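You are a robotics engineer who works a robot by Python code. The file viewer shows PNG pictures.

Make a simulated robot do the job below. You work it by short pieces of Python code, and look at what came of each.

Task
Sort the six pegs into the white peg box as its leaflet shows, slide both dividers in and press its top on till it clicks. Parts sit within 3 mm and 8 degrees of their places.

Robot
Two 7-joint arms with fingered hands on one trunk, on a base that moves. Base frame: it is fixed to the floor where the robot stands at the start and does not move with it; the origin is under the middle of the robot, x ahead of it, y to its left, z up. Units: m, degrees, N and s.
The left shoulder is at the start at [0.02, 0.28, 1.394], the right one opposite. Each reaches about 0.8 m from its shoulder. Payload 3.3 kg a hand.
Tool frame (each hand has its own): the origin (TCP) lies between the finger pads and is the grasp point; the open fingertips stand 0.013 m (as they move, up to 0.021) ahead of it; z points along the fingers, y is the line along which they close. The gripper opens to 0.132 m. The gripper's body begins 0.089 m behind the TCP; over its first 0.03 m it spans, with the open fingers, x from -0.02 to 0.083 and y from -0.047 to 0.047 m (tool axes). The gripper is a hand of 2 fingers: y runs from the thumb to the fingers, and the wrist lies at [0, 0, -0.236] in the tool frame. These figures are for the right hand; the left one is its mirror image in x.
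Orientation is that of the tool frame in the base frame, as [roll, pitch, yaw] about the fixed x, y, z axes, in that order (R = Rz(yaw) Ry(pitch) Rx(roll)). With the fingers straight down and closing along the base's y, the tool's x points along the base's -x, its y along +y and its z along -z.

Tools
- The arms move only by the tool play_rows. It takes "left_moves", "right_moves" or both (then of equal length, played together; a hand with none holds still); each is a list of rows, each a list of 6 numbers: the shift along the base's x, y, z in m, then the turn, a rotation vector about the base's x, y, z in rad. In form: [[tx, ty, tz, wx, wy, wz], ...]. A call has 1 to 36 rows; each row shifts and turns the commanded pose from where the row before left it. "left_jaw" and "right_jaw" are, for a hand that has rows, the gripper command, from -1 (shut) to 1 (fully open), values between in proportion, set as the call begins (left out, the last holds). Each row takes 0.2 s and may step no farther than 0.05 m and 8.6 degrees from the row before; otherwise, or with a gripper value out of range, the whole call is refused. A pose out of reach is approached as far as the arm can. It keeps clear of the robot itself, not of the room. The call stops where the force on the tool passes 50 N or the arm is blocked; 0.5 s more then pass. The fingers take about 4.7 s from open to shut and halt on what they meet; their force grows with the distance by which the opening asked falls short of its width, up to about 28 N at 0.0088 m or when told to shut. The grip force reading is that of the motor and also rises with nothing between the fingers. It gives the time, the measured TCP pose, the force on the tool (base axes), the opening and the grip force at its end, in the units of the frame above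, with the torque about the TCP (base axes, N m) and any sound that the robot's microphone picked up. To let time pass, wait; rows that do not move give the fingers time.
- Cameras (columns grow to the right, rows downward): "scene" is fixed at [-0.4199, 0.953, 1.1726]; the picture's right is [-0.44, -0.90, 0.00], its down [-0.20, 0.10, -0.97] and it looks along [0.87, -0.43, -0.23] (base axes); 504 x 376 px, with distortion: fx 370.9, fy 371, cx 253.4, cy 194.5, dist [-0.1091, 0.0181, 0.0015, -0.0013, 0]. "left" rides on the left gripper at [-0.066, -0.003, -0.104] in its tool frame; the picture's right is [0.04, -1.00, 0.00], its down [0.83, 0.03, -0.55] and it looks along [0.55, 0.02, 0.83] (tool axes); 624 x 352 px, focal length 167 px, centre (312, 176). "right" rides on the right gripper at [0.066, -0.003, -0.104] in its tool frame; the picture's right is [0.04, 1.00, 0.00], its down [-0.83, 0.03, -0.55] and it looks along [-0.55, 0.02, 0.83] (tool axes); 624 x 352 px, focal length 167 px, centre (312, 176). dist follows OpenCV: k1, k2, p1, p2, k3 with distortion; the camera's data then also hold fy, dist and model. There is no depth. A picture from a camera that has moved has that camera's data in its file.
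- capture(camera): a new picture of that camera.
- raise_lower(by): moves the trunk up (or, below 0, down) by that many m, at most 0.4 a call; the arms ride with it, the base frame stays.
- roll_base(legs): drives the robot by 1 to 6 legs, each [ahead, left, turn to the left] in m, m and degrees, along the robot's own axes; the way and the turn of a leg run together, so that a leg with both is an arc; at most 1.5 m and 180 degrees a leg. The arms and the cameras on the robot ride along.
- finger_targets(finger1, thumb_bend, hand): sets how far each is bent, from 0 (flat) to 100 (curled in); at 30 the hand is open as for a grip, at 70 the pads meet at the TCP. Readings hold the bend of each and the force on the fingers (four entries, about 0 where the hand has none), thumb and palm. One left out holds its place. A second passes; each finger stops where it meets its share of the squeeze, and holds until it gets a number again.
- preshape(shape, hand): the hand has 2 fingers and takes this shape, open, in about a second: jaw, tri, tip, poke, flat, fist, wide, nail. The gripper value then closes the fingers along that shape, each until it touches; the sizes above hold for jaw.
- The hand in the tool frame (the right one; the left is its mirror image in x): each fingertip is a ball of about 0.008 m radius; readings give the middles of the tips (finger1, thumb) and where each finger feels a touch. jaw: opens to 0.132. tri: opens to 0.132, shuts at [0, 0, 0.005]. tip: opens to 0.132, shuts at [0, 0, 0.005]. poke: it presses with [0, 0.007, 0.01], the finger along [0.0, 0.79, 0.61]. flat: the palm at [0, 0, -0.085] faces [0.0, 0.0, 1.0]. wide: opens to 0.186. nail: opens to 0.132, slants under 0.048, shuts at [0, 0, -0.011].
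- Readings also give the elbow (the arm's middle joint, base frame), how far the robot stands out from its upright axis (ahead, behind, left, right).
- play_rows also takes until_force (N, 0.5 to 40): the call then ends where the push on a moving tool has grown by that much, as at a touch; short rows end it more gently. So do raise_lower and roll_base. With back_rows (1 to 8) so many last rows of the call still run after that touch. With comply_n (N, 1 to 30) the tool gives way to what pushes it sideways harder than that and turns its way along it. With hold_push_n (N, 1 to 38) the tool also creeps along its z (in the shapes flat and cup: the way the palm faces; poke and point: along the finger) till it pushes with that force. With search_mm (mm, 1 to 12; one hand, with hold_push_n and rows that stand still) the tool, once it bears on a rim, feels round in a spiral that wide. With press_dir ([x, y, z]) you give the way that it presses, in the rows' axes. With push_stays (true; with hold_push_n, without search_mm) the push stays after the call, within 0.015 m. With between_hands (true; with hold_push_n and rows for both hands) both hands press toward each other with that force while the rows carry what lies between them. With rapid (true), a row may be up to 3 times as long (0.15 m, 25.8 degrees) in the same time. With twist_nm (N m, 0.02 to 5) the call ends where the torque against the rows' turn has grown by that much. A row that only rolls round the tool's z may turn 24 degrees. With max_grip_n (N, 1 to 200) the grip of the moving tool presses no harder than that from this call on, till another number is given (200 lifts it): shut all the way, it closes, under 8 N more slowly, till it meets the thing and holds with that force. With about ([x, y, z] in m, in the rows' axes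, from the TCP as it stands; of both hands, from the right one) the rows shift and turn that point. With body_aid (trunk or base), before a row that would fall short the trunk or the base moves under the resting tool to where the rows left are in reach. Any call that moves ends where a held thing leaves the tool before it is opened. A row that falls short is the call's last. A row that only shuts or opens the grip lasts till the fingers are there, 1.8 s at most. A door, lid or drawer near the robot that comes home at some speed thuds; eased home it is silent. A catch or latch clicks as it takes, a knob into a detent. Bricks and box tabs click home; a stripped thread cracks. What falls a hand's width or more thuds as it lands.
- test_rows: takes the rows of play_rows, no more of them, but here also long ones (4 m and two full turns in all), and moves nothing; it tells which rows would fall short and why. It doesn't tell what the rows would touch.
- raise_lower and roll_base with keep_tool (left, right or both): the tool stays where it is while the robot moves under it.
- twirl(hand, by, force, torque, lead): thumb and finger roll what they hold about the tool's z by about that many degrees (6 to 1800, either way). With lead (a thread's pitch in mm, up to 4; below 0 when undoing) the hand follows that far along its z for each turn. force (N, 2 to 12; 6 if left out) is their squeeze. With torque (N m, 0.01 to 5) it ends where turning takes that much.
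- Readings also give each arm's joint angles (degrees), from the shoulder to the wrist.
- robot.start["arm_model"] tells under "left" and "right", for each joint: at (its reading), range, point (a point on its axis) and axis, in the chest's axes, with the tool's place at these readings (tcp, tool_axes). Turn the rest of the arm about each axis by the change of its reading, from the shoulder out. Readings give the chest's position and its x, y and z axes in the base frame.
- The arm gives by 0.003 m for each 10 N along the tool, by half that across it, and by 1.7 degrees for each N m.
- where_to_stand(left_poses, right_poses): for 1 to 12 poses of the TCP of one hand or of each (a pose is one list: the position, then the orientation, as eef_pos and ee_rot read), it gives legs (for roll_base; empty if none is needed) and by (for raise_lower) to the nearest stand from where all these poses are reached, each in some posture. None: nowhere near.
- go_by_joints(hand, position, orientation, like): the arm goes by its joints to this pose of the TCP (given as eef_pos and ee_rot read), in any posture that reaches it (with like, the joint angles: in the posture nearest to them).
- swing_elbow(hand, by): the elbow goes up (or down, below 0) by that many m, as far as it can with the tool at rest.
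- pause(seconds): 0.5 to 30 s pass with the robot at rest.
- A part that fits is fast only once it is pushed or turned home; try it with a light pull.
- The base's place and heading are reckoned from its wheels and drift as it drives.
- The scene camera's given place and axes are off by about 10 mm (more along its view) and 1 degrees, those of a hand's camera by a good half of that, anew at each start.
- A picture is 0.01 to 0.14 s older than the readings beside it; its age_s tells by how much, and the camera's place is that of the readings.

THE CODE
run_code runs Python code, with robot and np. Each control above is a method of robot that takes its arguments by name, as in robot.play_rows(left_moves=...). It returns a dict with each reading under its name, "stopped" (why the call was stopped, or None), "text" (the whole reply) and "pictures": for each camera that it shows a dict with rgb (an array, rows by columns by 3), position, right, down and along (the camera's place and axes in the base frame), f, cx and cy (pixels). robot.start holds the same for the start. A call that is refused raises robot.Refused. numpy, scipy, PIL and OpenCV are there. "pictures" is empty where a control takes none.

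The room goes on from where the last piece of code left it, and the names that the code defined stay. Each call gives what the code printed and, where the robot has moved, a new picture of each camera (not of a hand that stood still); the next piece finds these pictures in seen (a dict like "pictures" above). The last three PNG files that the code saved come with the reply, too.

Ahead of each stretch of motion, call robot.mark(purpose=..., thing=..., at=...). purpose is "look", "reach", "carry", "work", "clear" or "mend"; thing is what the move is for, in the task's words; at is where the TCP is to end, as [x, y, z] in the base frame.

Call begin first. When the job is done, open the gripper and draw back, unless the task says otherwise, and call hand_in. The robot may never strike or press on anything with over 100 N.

Request:
begin()

```text
The code runs in /workdir/runs/start0.
t: 0.0
left_eef_pos: [0.3545, 0.4432, 1.1059]
left_ee_rot: [179.8, 0.0, -179.9]
left_ft_force: [-0.7, -0.4, -0.3]
left_wrist_torque: [-0.01, -0.02, -0.01]
left_grip_width: 0.1319
left_grip_force: 0.1
left_shape: jaw
left_bend: [30.0, 30.0]
left_finger forces: [0.0, 0.0, 0.0, 0.0, 0.1, 0.0]
left_fingertips: [[-0.0004, 0.0744, 0.005], [-0.0002, -0.0745, 0.0058]]
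left_joint angles: [98.5, -12.6, 96.4, 102.1, 83.8, 7.0, -89.4]
left_elbow: [0.3085, 0.2442, 1.4358]
right_eef_pos: [0.283, 0.0263, 1.2162]
right_ee_rot: [-179.9, -0.1, 180.0]
right_ft_force: [0.1, 0.7, 0.3]
right_wrist_torque: [0.0, 0.02, 0.01]
right_grip_width: 0.1319
right_grip_force: 0.0
right_shape: jaw
right_bend: [30.0, 30.0]
right_finger forces: [0.0, 0.0, 0.1, 0.0, 0.1, 0.0]
right_fingertips: [[0.0002, 0.0738, 0.0054], [-0.0001, -0.0744, 0.0053]]
right_joint angles: [118.2, -13.9, -89.3, 89.3, -83.8, 27.1, 104.9]
right_elbow: [0.2615, -0.183, 1.5221]
trunk travel left (down, up): [-0.675, 0.086]
robot x, y, heading: [0.0013, 0.0015, -0.0]
stands out: [0.445, 0.28, 0.526, 0.341]
chest position: [0.005, 0.0018, 1.3923]
chest axes: [[1.0, 0.0, -0.0049], [0.0, 1.0, -0.0016], [0.0049, 0.0016, 1.0]]
at 0 s; pictures: scene, right, left
```

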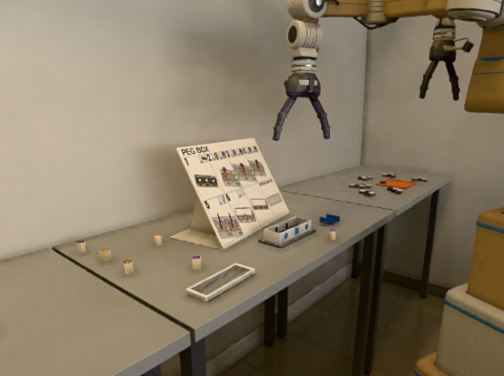

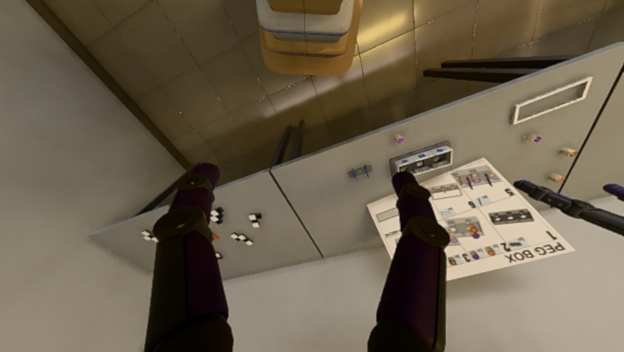

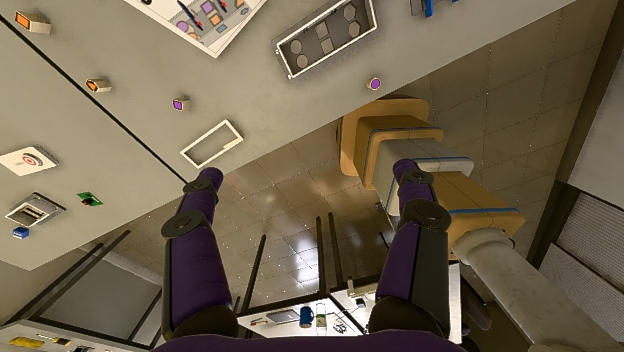

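```python
from PIL import Image
import cv2, json
st=robot.start
print(st.keys())
for k,p in st['pictures'].items():
    print(k,{a:(b if a!='rgb' else b.shape) for a,b in p.items()})
def save(p,name,box=None,s=3):
    im=p['rgb'] if isinstance(p,dict) else p
    if box: im=im[box[1]:box[3],box[0]:box[2]]
    im=cv2.resize(np.ascontiguousarray(im),None,fx=s,fy=s,interpolation=cv2.INTER_CUBIC)
    Image.fromarray(im).save(name)
P=st['pictures']
save(P['scene'],'a.png',(40,120,370,330),5)
save(P['right'],'b.png',(330,50,624,300),5)
save(P['left'],'c.png',(0,0,480,200),3)
print(st['arm_model'])
```

```text
dict_keys(['stopped', 'text', 't', 'left_eef_pos', 'left_ee_rot', 'left_ft_force', 'left_wrist_torque', 'left_grip_width', 'left_grip_force', 'left_shape', 'left_bend', 'left_finger forces', 'left_fingertips', 'left_joint angles', 'left_elbow', 'right_eef_pos', 'right_ee_rot', 'right_ft_force', 'right_wrist_torque', 'right_grip_width', 'right_grip_force', 'right_shape', 'right_bend', 'right_finger forces', 'right_fingertips', 'right_joint angles', 'right_elbow', 'trunk travel left (down, up)', 'robot x, y, heading', 'stands out', 'chest position', 'chest axes', 'pictures', 'arm_model'])
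scene {'position': array([-0.4199,  0.953 ,  1.1726]), 'right': array([-0.4423, -0.8969,  0.    ]), 'down': array([-0.203 ,  0.1001, -0.974 ]), 'along': array([ 0.8736, -0.4308, -0.2264]), 'f': 370.9, 'cx': 253.4, 'cy': 194.5, 'fy': 371.0, 'dist': array([-0.1091,  0.0181,  0.0015, -0.0013,  0.    ]), 'model': 'radial', 'age_s': 0.084, 'rgb': (376, 504, 3)}
right {'position': array([0.2176, 0.0242, 1.3209]), 'right': array([-0.0406,  0.9992, -0.002 ]), 'down': array([0.8332, 0.0349, 0.5519]), 'along': array([ 0.5515,  0.0208, -0.834 ]), 'f': 167.4, 'cx': 312.0, 'cy': 176.0, 'age_s': 0.049, 'rgb': (352, 624, 3)}
left {'position': array([0.4202, 0.4388, 1.2106]), 'right': array([-4.110e-02, -9.992e-01,  4.000e-04]), 'down': array([-0.8325,  0.0344,  0.553 ]), 'along': array([-0.5525,  0.0225, -0.8332]), 'f': 167.4, 'cx': 312.0, 'cy': 176.0, 'age_s': 0.036, 'rgb': (352, 624, 3)}
{'left': {'at': [98.54, -12.6, 96.38, 102.06, 83.79, 7.04, -89.41], 'range': [[-66.0, 170.0], [-23.0, 147.0], [-147.0, 147.0], [2.0, 144.0], [-84.0, 84.0], [-115.0, 115.0], [-172.0, 172.0]], 'point': [[0.0148, 0.212, 0.0013], [0.0148, 0.2781, 0.0014], [0.0991, 0.259, 0.0143], [0.3023, 0.2419, 0.0424], [0.3352, 0.4385, 0.0253], [0.3443, 0.4386, -0.0449], [0.3447, 0.4387, -0.0999]], 'axis': [[0.0, -1.0, -0.0016], [-0.1521, -0.0015, 0.9884], [-0.9646, 0.2184, -0.1481], [-0.1272, 0.107, 0.9861], [-0.9916, 0.0108, -0.1291], [0.0106, 0.9999, 0.0026], [-0.0065, -0.0025, 1.0]], 'slides': [False, False, False, False, False, False, False], 'tcp': [0.3459, 0.4392, -0.2812], 'tool_axes': [[-1.0, 0.0003, -0.0065], [0.0003, 1.0, 0.0025], [0.0065, 0.0025, -1.0]]}, 'right': {'at': [118.16, -13.9, -89.29, 89.34, -83.76, 27.14, 104.92], 'range': [[-66.0, 170.0], [-23.0, 147.0], [-147.0, 147.0], [2.0, 144.0], [-84.0, 84.0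], [-115.0, 115.0], [-172.0, 172.0]], 'point': [[0.0148, -0.2163, 0.0006], [0.0148, -0.2824, 0.0005], [0.0895, -0.2615, 0.0409], [0.2574, -0.1852, 0.1321], [0.2406, 0.0141, 0.1261], [0.2722, 0.0225, 0.0633], [0.2726, 0.0226, 0.0083]], 'axis': [[0.0, -1.0, -0.0016], [0.4752, 0.0014, -0.8799], [0.8541, 0.2395, 0.4617], [-0.4726, -0.0134, 0.8812], [0.8566, 0.2283, 0.4628], [-0.2575, 0.9663, -0.0001], [0.0072, 0.0018, -1.0]], 'slides': [False, False, False, False, False, False, False], 'tcp': [0.2739, 0.0229, -0.173], 'tool_axes': [[-1.0, 0.0, -0.0072], [0.0, 1.0, 0.0018], [0.0072, 0.0018, -1.0]]}}
at 0 s; pictures: a.png, b.png, c.png
```

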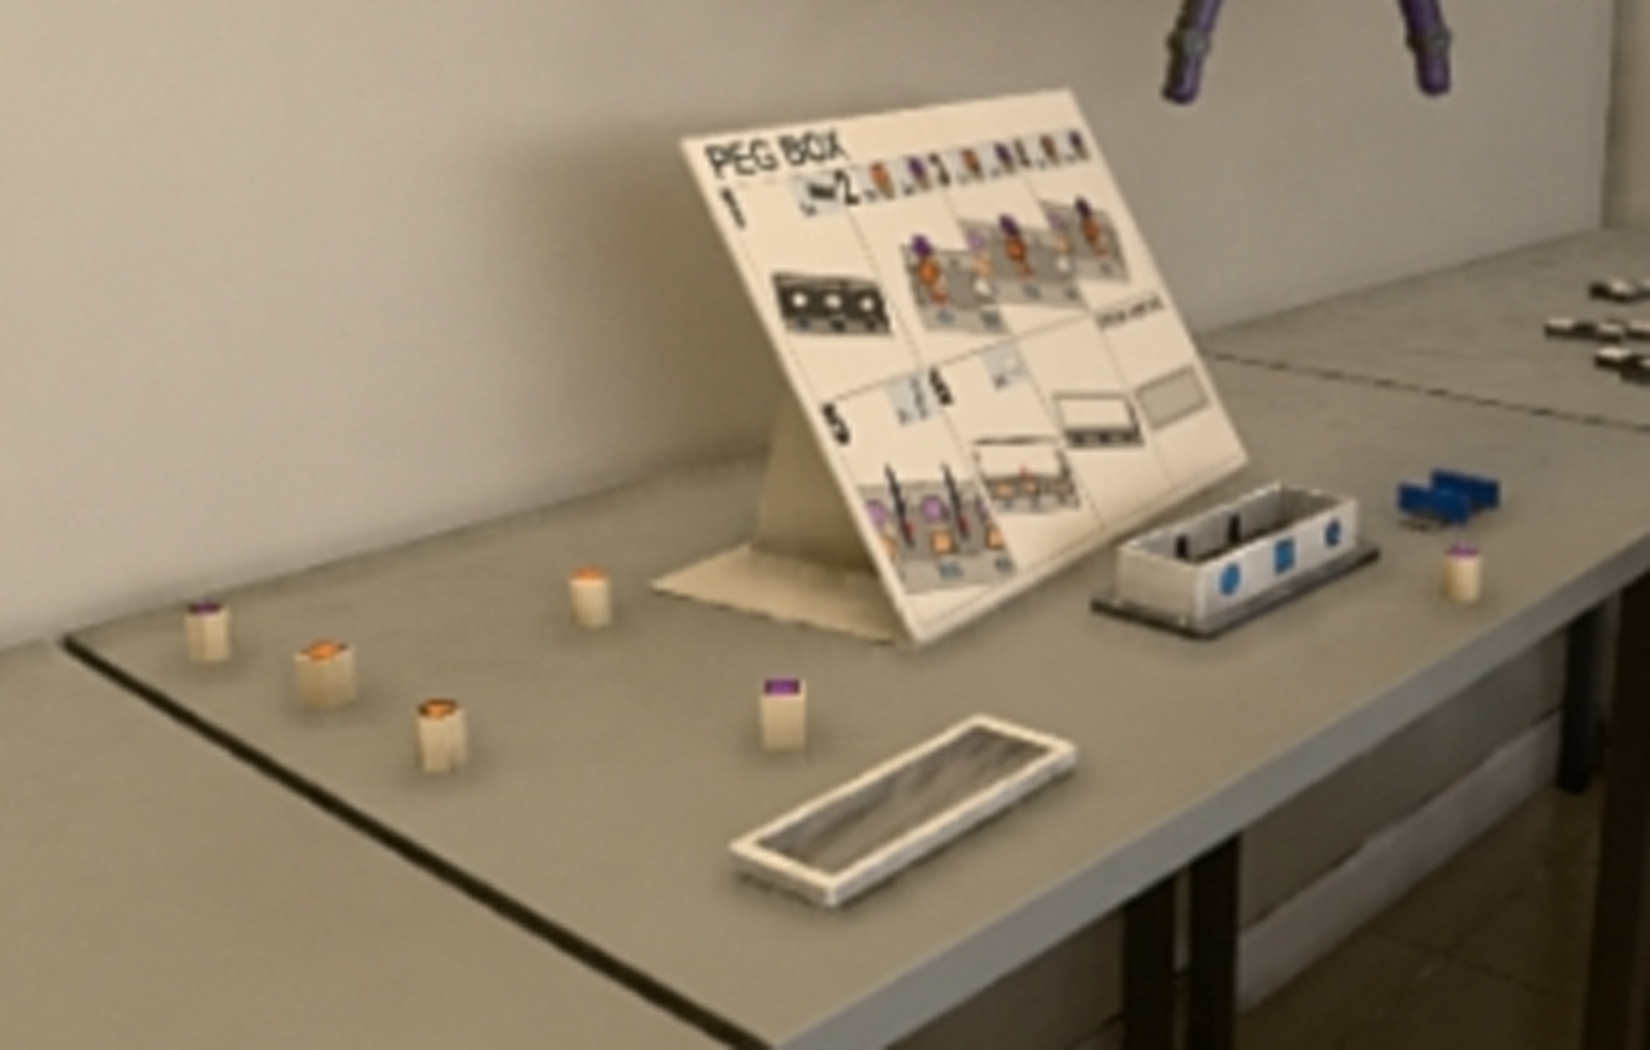

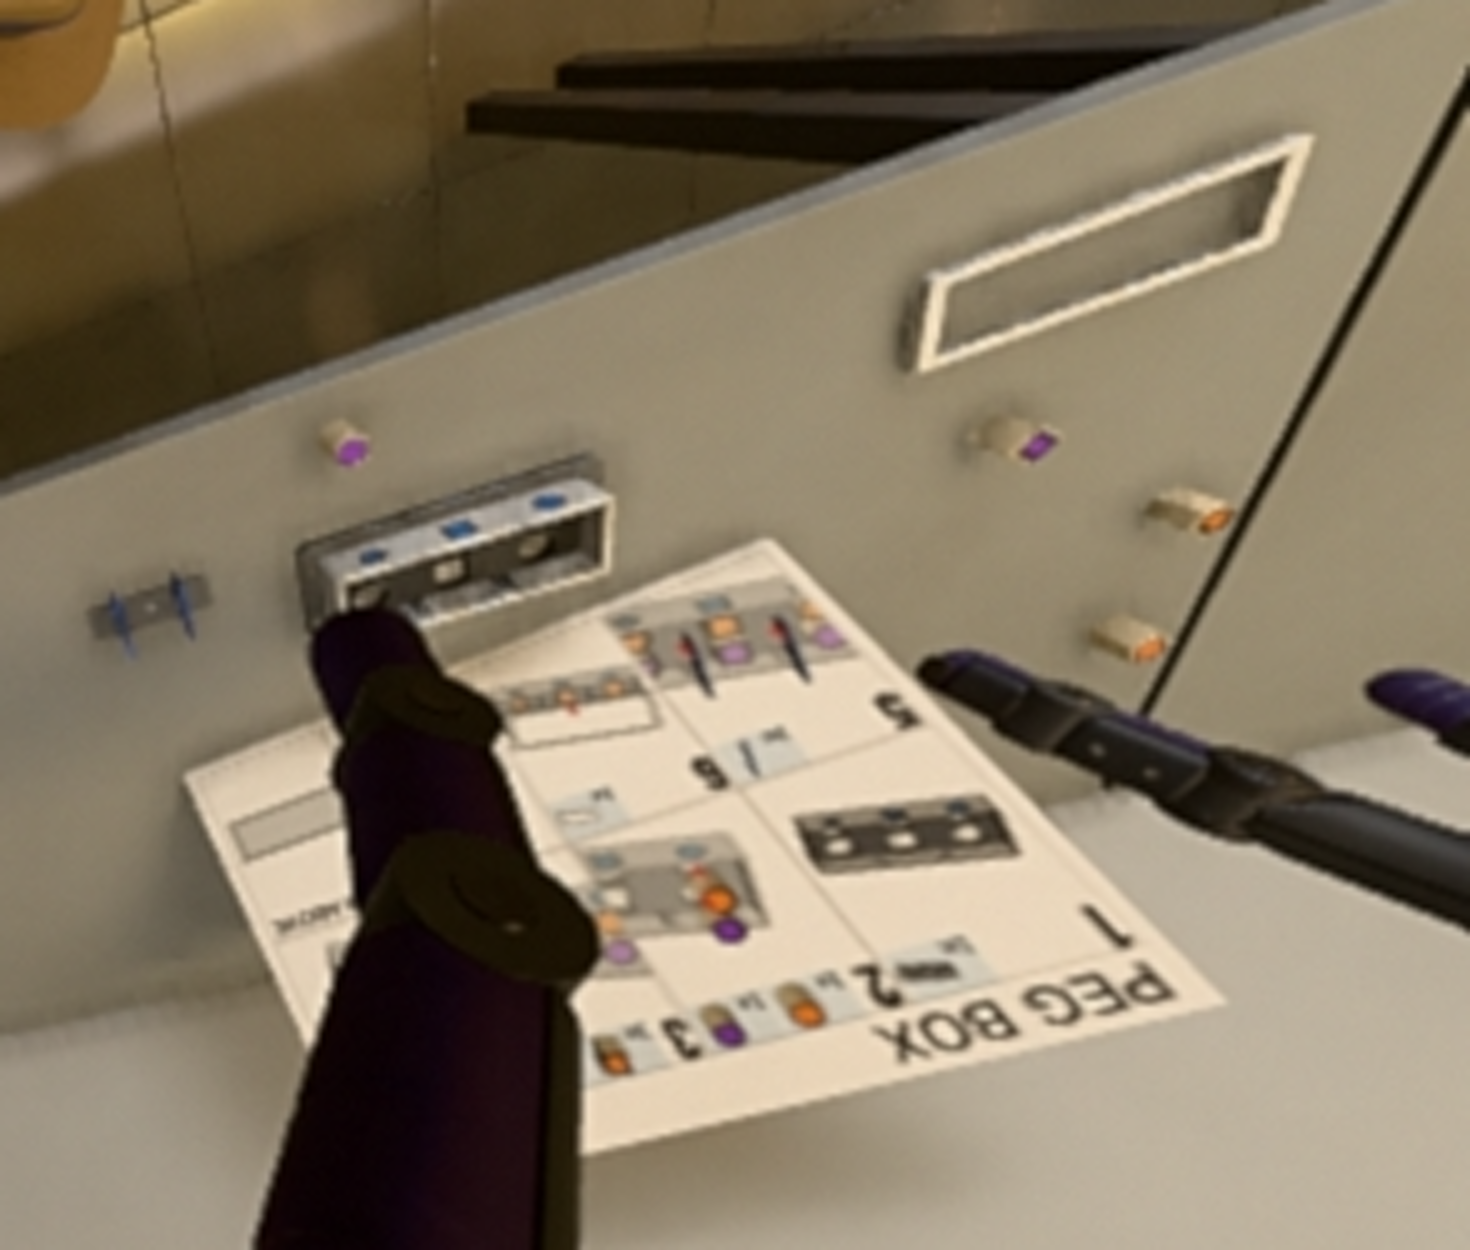

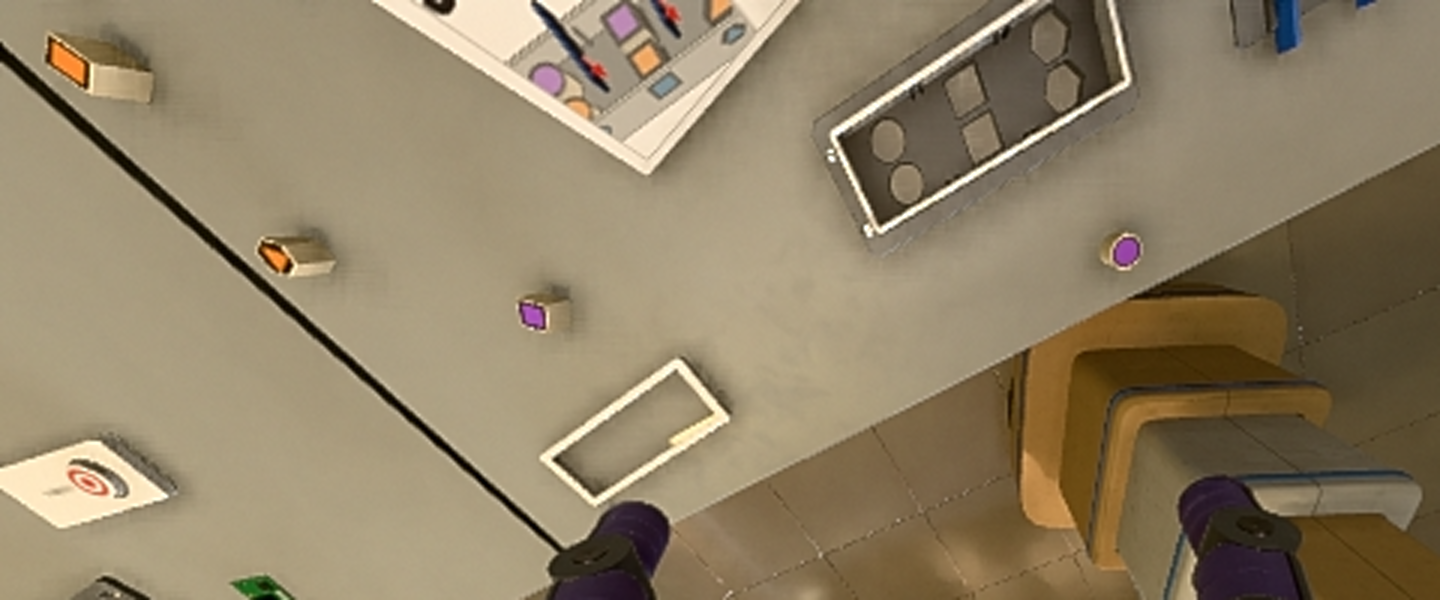

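```python
from scipy.spatial.transform import Rotation as Rot
def ray(p,u,v):
    if 'dist' in p:
        K=np.array([[p['f'],0,p['cx']],[0,p['fy'],p['cy']],[0,0,1]])
        x,y=cv2.undistortPoints(np.array([[[u,v]]],float),K,np.array(p['dist'])).ravel()
    else:
        x,y=(u-p['cx'])/p['f'],(v-p['cy'])/p['f']
    d=x*np.array(p['right'])+y*np.array(p['down'])+np.array(p['along'])
    return np.array(p['position']),d/np.linalg.norm(d)
def onz(p,u,v,z):
    o,d=ray(p,u,v); return o+d*(z-o[2])/d[2]
def proj(p,X):
    X=np.atleast_2d(np.array(X,float))-p['position']
    C=np.stack([X@p['right'],X@p['down'],X@p['along']],1)
    if 'dist' in p:
        K=np.array([[p['f'],0,p['cx']],[0,p['fy'],p['cy']],[0,0,1]])
        return cv2.projectPoints(C,np.zeros(3),np.zeros(3),K,np.array(p['dist']))[0].reshape(-1,2)
    return np.stack([p['cx']+p['f']*C[:,0]/C[:,2],p['cy']+p['f']*C[:,1]/C[:,2]],1)
def tri(obs):
    A=np.zeros((3,3));b=np.zeros(3)
    for p,u,v in obs:
        o,d=ray(p,u,v);M=np.eye(3)-np.outer(d,d);A+=M;b+=M@o
    X=np.linalg.solve(A,b)
    return X,[np.round(proj(p,X)[0]-[u,v],1) for p,u,v in obs]
S,R_,L=P['scene'],P['right'],P['left']
s=lambda x,y:(S,40+x/5-.5,120+y/5-.5)
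r=lambda x,y:(R_,330+x/5-.5,50+y/5-.5)
l=lambda x,y:(L,x/3-.5,y/3-.5)
pts={'p round':[s(1463,551),r(352,451),l(1126,250)],
'p sq':[s(783,686),r(1040,445),l(533,316)],
'o hex':[s(438,708),r(1215,518),l(274,256)],
'o sq':[s(325,650),r(1148,648),l(68,60)],
'box FL':[s(1203,570),r(610,497),l(878,232)],
'box BL':[s(1120,548),r(608,568),l(833,137)],
'box FR':[s(1358,501),r(335,577),l(1130,80)],
'lid1':[s(733,848),r(1278,243),l(542,458)],
'lid2':[s(833,887),r(1310,135),l(596,505)],
'lid3':[s(1075,745),r(930,272),l(731,417)],
'lid4':[s(980,715),r(918,372),l(680,359)],
'leaf BL':[s(917,640),r(767,537),l(648,174)],
'leaf TL':[s(682,140),r(1225,1000)],
'leaf BR':[s(1248,460),r(185,778)],
}
for k,o in pts.items():
    X,e=tri(o);print(k,X.round(4),e, tri(o[1:])[0].round(4) if len(o)>2 else '')
save(P['scene'],'a.png',(170,130,300,255),10)
save(np.rot90(P['right']['rgb'][150:290,360:580],2),'b.png',None,7)
save(P['left'],'c.png',(110,0,470,100),5)
```

```text
p round [0.3901 0.3054 0.8305] [array([-1.6,  0.8]), array([ 2.4, -2.1]), array([ 5.3, -3. ])] [0.3922 0.3084 0.8228]
p sq [0.3682 0.7161 0.8362] [array([-0.7, -0.9]), array([ 3.5, -1.8]), array([ 2.1, -3.3])] [0.3688 0.7137 0.8402]
o hex [0.4113 0.8673 0.8356] [array([-0.4, -0.8]), array([ 3.9, -1.5]), array([ 2.1, -3.6])] [0.4106 0.8578 0.8435]
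o sq [0.5088 0.9087 0.8357] [array([-0.2, -0.6]), array([ 3.3, -1.5]), array([ 0.7, -5.3])] [0.5046 0.8917 0.8478]
box FL [0.4084 0.4686 0.8417] [array([-1.7, -0.1]), array([ 2.9, -2.2]), array([ 4.1, -3.6])] [0.4105 0.4731 0.8368]
box BL [0.4575 0.4913 0.8426] [array([-0.8,  0. ]), array([ 2.6, -1.9]), array([ 3.3, -4.8])] [0.4592 0.4946 0.8383]
box FR [0.4749 0.3191 0.8385] [array([-1.2,  1.1]), array([ 2.2, -1.5]), array([ 6.6, -4.5])] [0.4786 0.3221 0.8278]
lid1 [0.2553 0.7753 0.8205] [array([-1.3, -1.9]), array([ 3.6, -2.7]), array([ 1.6, -2.6])] [0.2581 0.7676 0.8298]
lid2 [0.2069 0.7491 0.8191] [array([-1.2, -1.3]), array([ 4.6, -2.5]), array([ 1.9, -2.3])] [0.2089 0.7466 0.8234]
lid3 [0.2815 0.6061 0.817 ] [array([-0.7,  0.3]), array([ 4.1, -1.1]), array([ 2.6, -2. ])] [0.2809 0.6112 0.8111]
lid4 [0.3318 0.6319 0.8197] [array([-0.9, -0.8]), array([ 3.6, -2.3]), array([ 2.1, -3.2])] [0.3327 0.6314 0.8224]
leaf BL [0.4462 0.6176 0.8132] [array([-0.5,  0. ]), array([ 3.3, -1.5]), array([ 2.6, -4.2])] [0.4475 0.622  0.8082]
leaf TL [0.576  0.6972 1.0706] [array([-0.1, -0.2]), array([-0.3, -0.2])] 
leaf BR [0.6862 0.2652 0.8103] [array([-0.5, -0.6]), array([-0.4, -0.7])]
at 0 s; pictures: a.png, b.png, c.png
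```

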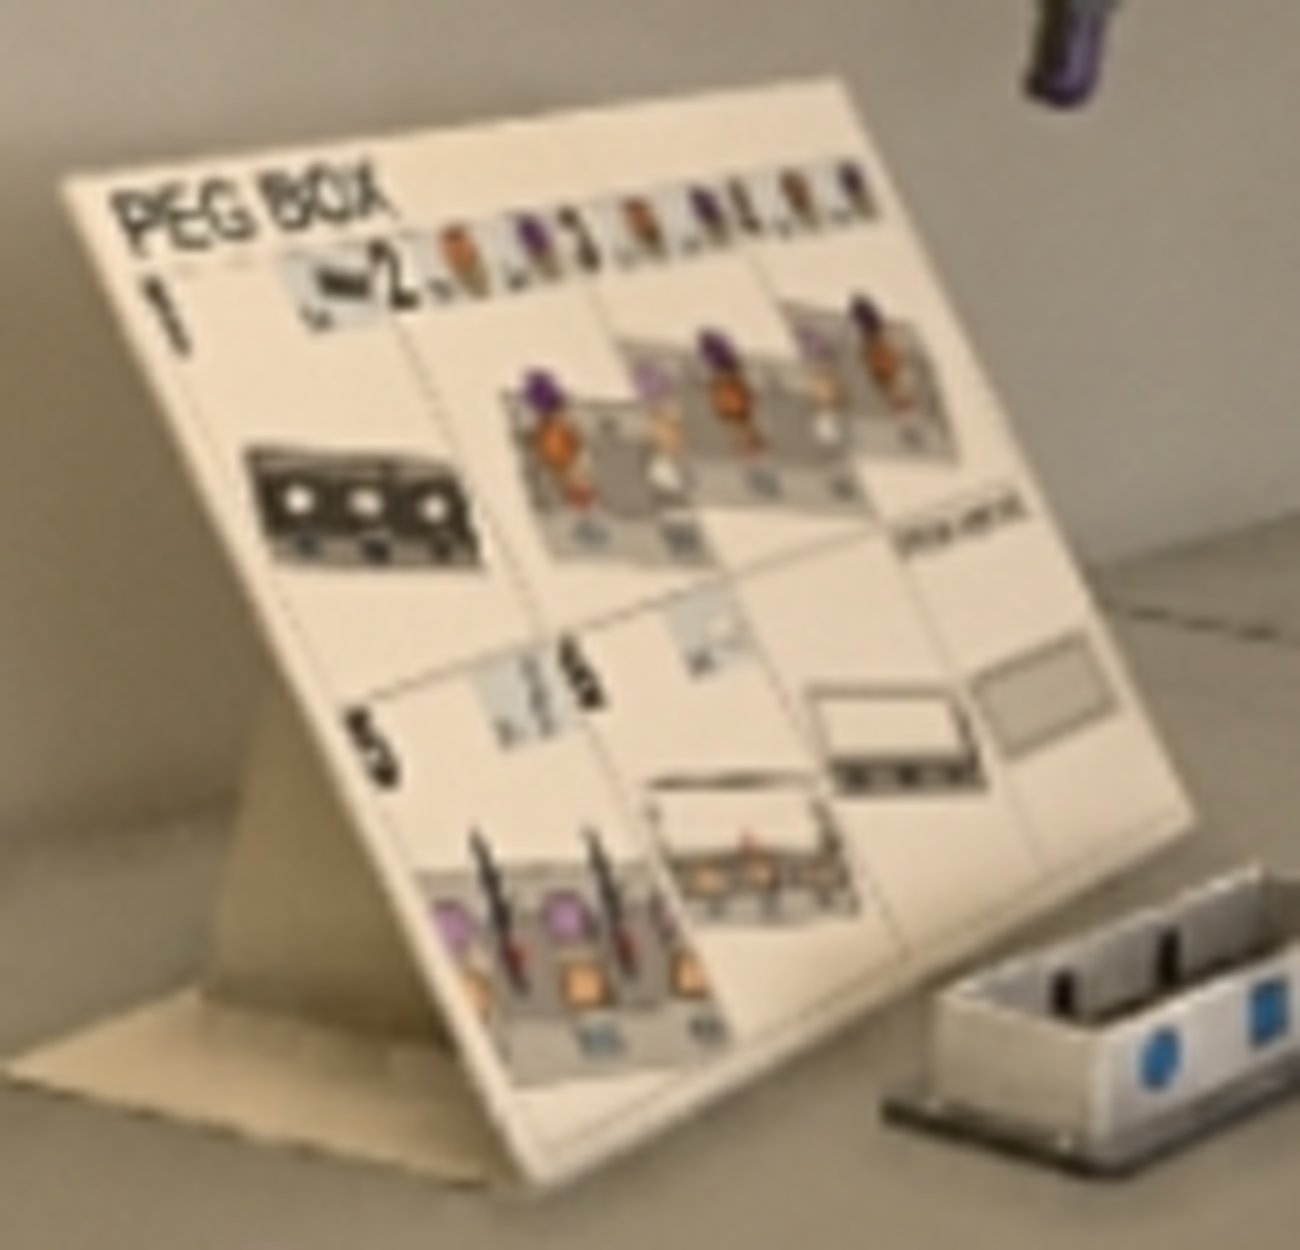

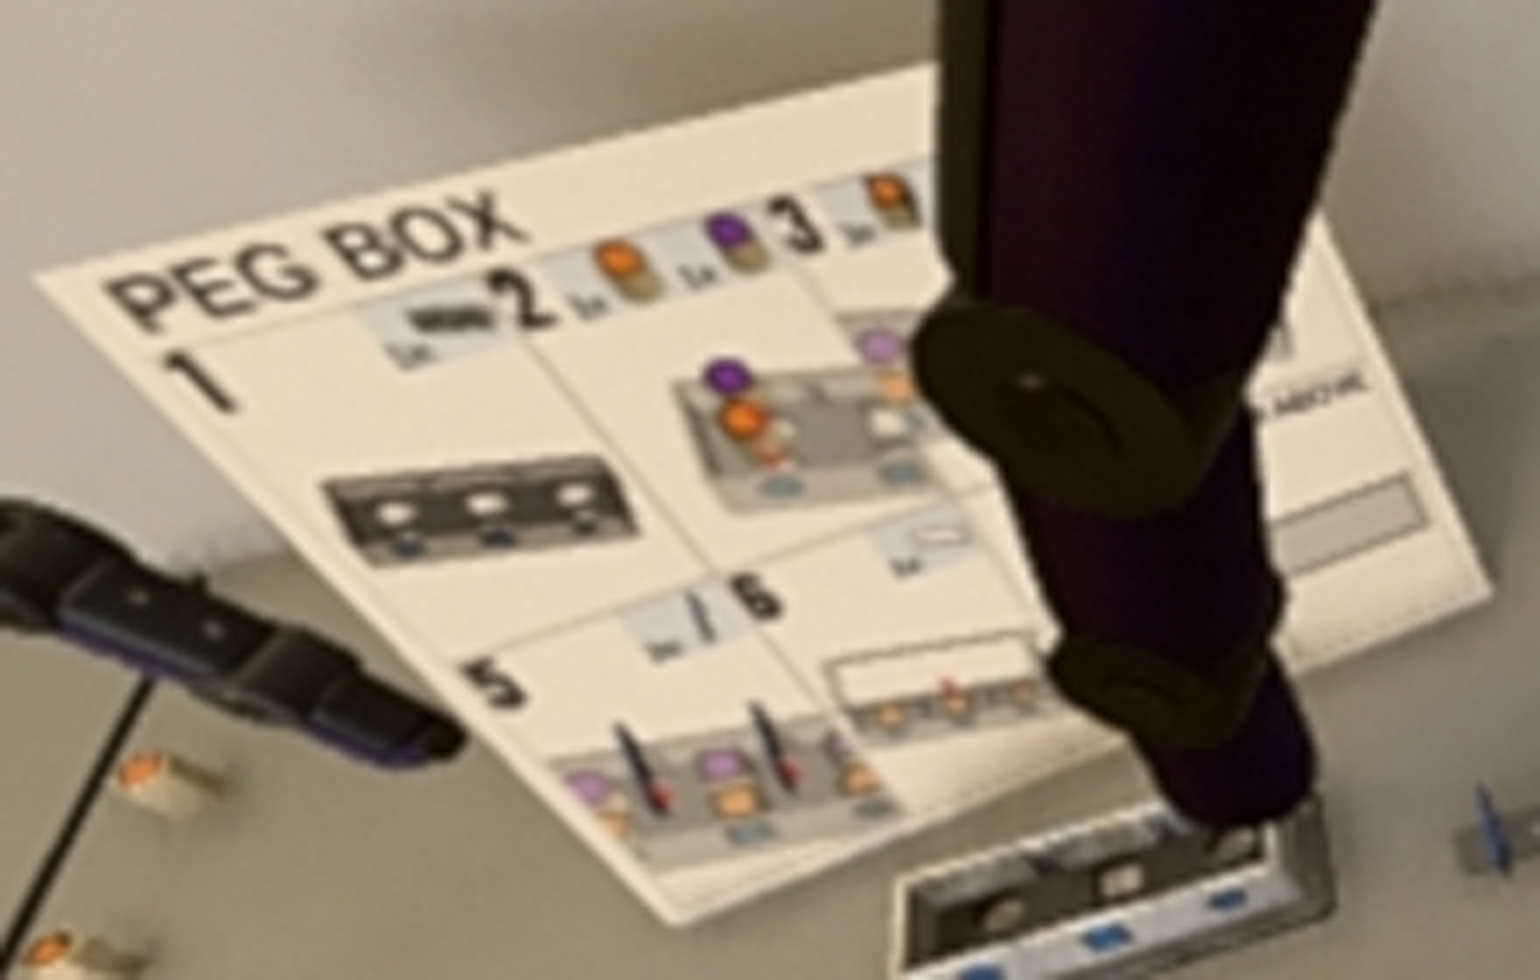

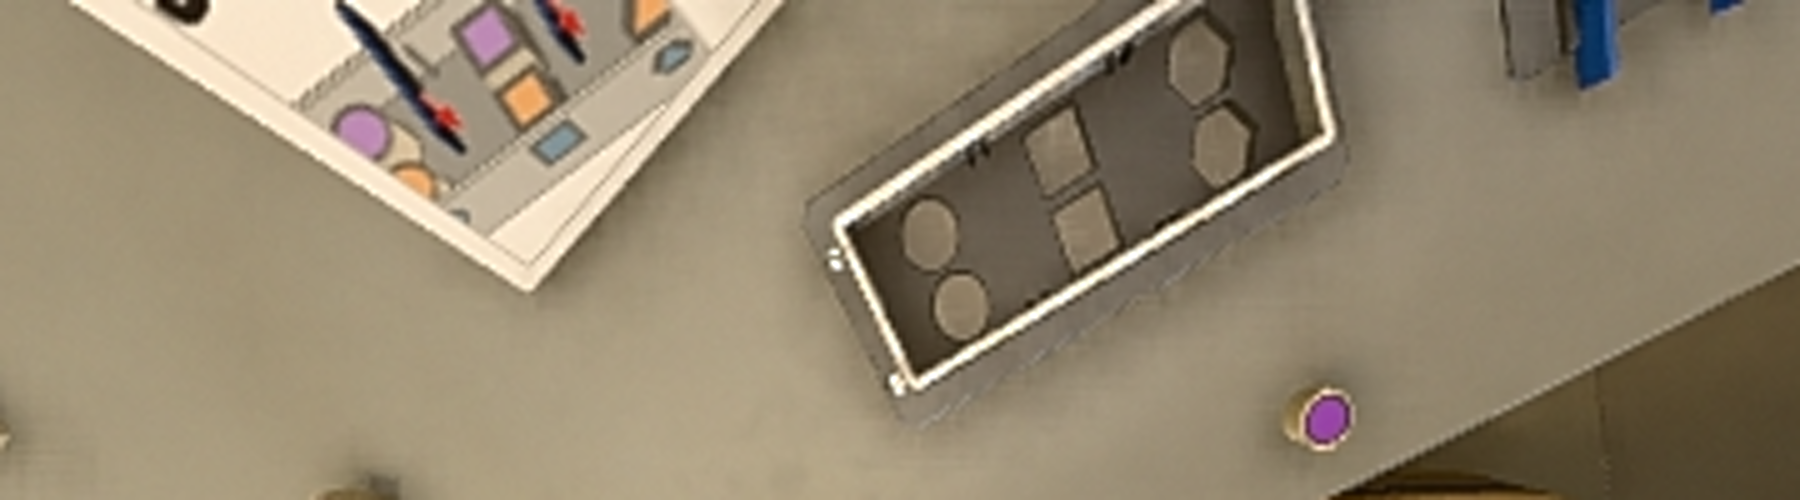

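```python
print('p hex',onz(*s(207,608),0.836),'o round',onz(*s(590,574),0.836))
print('div',onz(*s(1400,485),0.83),onz(*s(1468,495),0.83),onz(*s(1433,471),0.83),onz(*s(1499,481),0.83))
print('edge L',onz(*l(1440,143),0.80),onz(*l(680,523),0.80))
print('edge S',onz(*s(770,1045),0.80),onz(*s(1650,535),0.80))
print('edge R',onz(*r(0,495),0.80),onz(*r(1400,0),0.80))
print('wall',onz(*s(65,637),0.80),onz(*s(750,460),0.80))
print('base front', onz(R_,310,75,0.1),onz(R_,310,75,0.2),onz(R_,310,75,0.3),onz(R_,264,65,0.2),onz(R_,352,65,0.2))
print(onz(L,342,140,0.1),onz(L,342,140,0.2),onz(L,342,140,0.3))
def W(**k):
    try:
        r=robot.where_to_stand(**k); return r['text'] if isinstance(r,dict) else r
    except Exception as e: return repr(e)
yaw=205-360
def pose(x,y,z,yw=yaw): return [x,y,z,180,0,yw]
box=[pose(0.467,0.405,0.83)]
pegs=[pose(0.39,0.305,0.83),pose(0.368,0.716,0.83),pose(0.411,0.867,0.83),pose(0.509,0.909,0.83)]
ph=onz(*s(207,608),0.836);orr=onz(*s(590,574),0.836)
print(W(left_poses=box))
print(W(left_poses=[pose(*ph)]))
print(W(left_poses=[pose(*orr)]))
print(W(left_poses=[pose(*ph),pose(*orr)]+pegs[1:]+box))
print(W(left_poses=[pose(*ph),pose(*orr)]+pegs+box))
```

```text
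p hex [0.59377971 0.96169083 0.836     ] o round [0.56164381 0.76375335 0.836     ]
div [0.52273095 0.24767653 0.83      ] [0.48450216 0.22190369 0.83      ] [0.53979787 0.20802851 0.83      ] [0.50081073 0.18341781 0.83      ]
edge L [0.43556128 0.11128102 0.8       ] [0.16587111 0.69983935 0.8       ]
edge S [0.13666305 0.79519185 0.8       ] [0.43677044 0.10744809 0.8       ]
edge R [0.44873093 0.09151686 0.8       ] [0.15520469 0.75916038 0.8       ]
wall [0.68497576 1.03955795 0.8       ] [0.87291509 0.58017764 0.8       ]
base front [0.26915542 0.01144173 0.1       ] [0.26493268 0.01248672 0.2       ] [0.26070994 0.01353171 0.3       ] [ 0.22756367 -0.24574956  0.2       ] [0.20762609 0.24495247 0.2       ]
[-0.02405413  0.24752853  0.1       ] [0.01594714 0.26475089 0.2       ] [0.05594841 0.28197324 0.3       ]
legs: [[0.075, 0.0, 0.0]]
by: -0.1
legs: [[0.225, 0.375, 0.0]]
by: -0.3
legs: [[0.225, 0.225, 0.0]]
by: -0.2
legs: [[0.15, 0.375, 0.0], [0.0, 0.0, -15.0]]
by: -0.1
legs: [[0.15, 0.375, 0.0], [0.0, 0.0, -30.0]]
by: -0.1
at 0 s; pictures: scene
```

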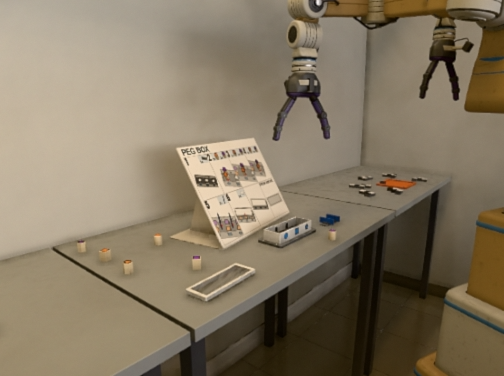

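```python
save(P['scene'],'a.png',(250,0,504,376),3.5)
save(P['right'],'b.png',(220,0,560,180),5)
save(P['left'],'c.png',(300,60,624,352),4)
```

```text
at 0 s; pictures: a.png, b.png, c.png
```

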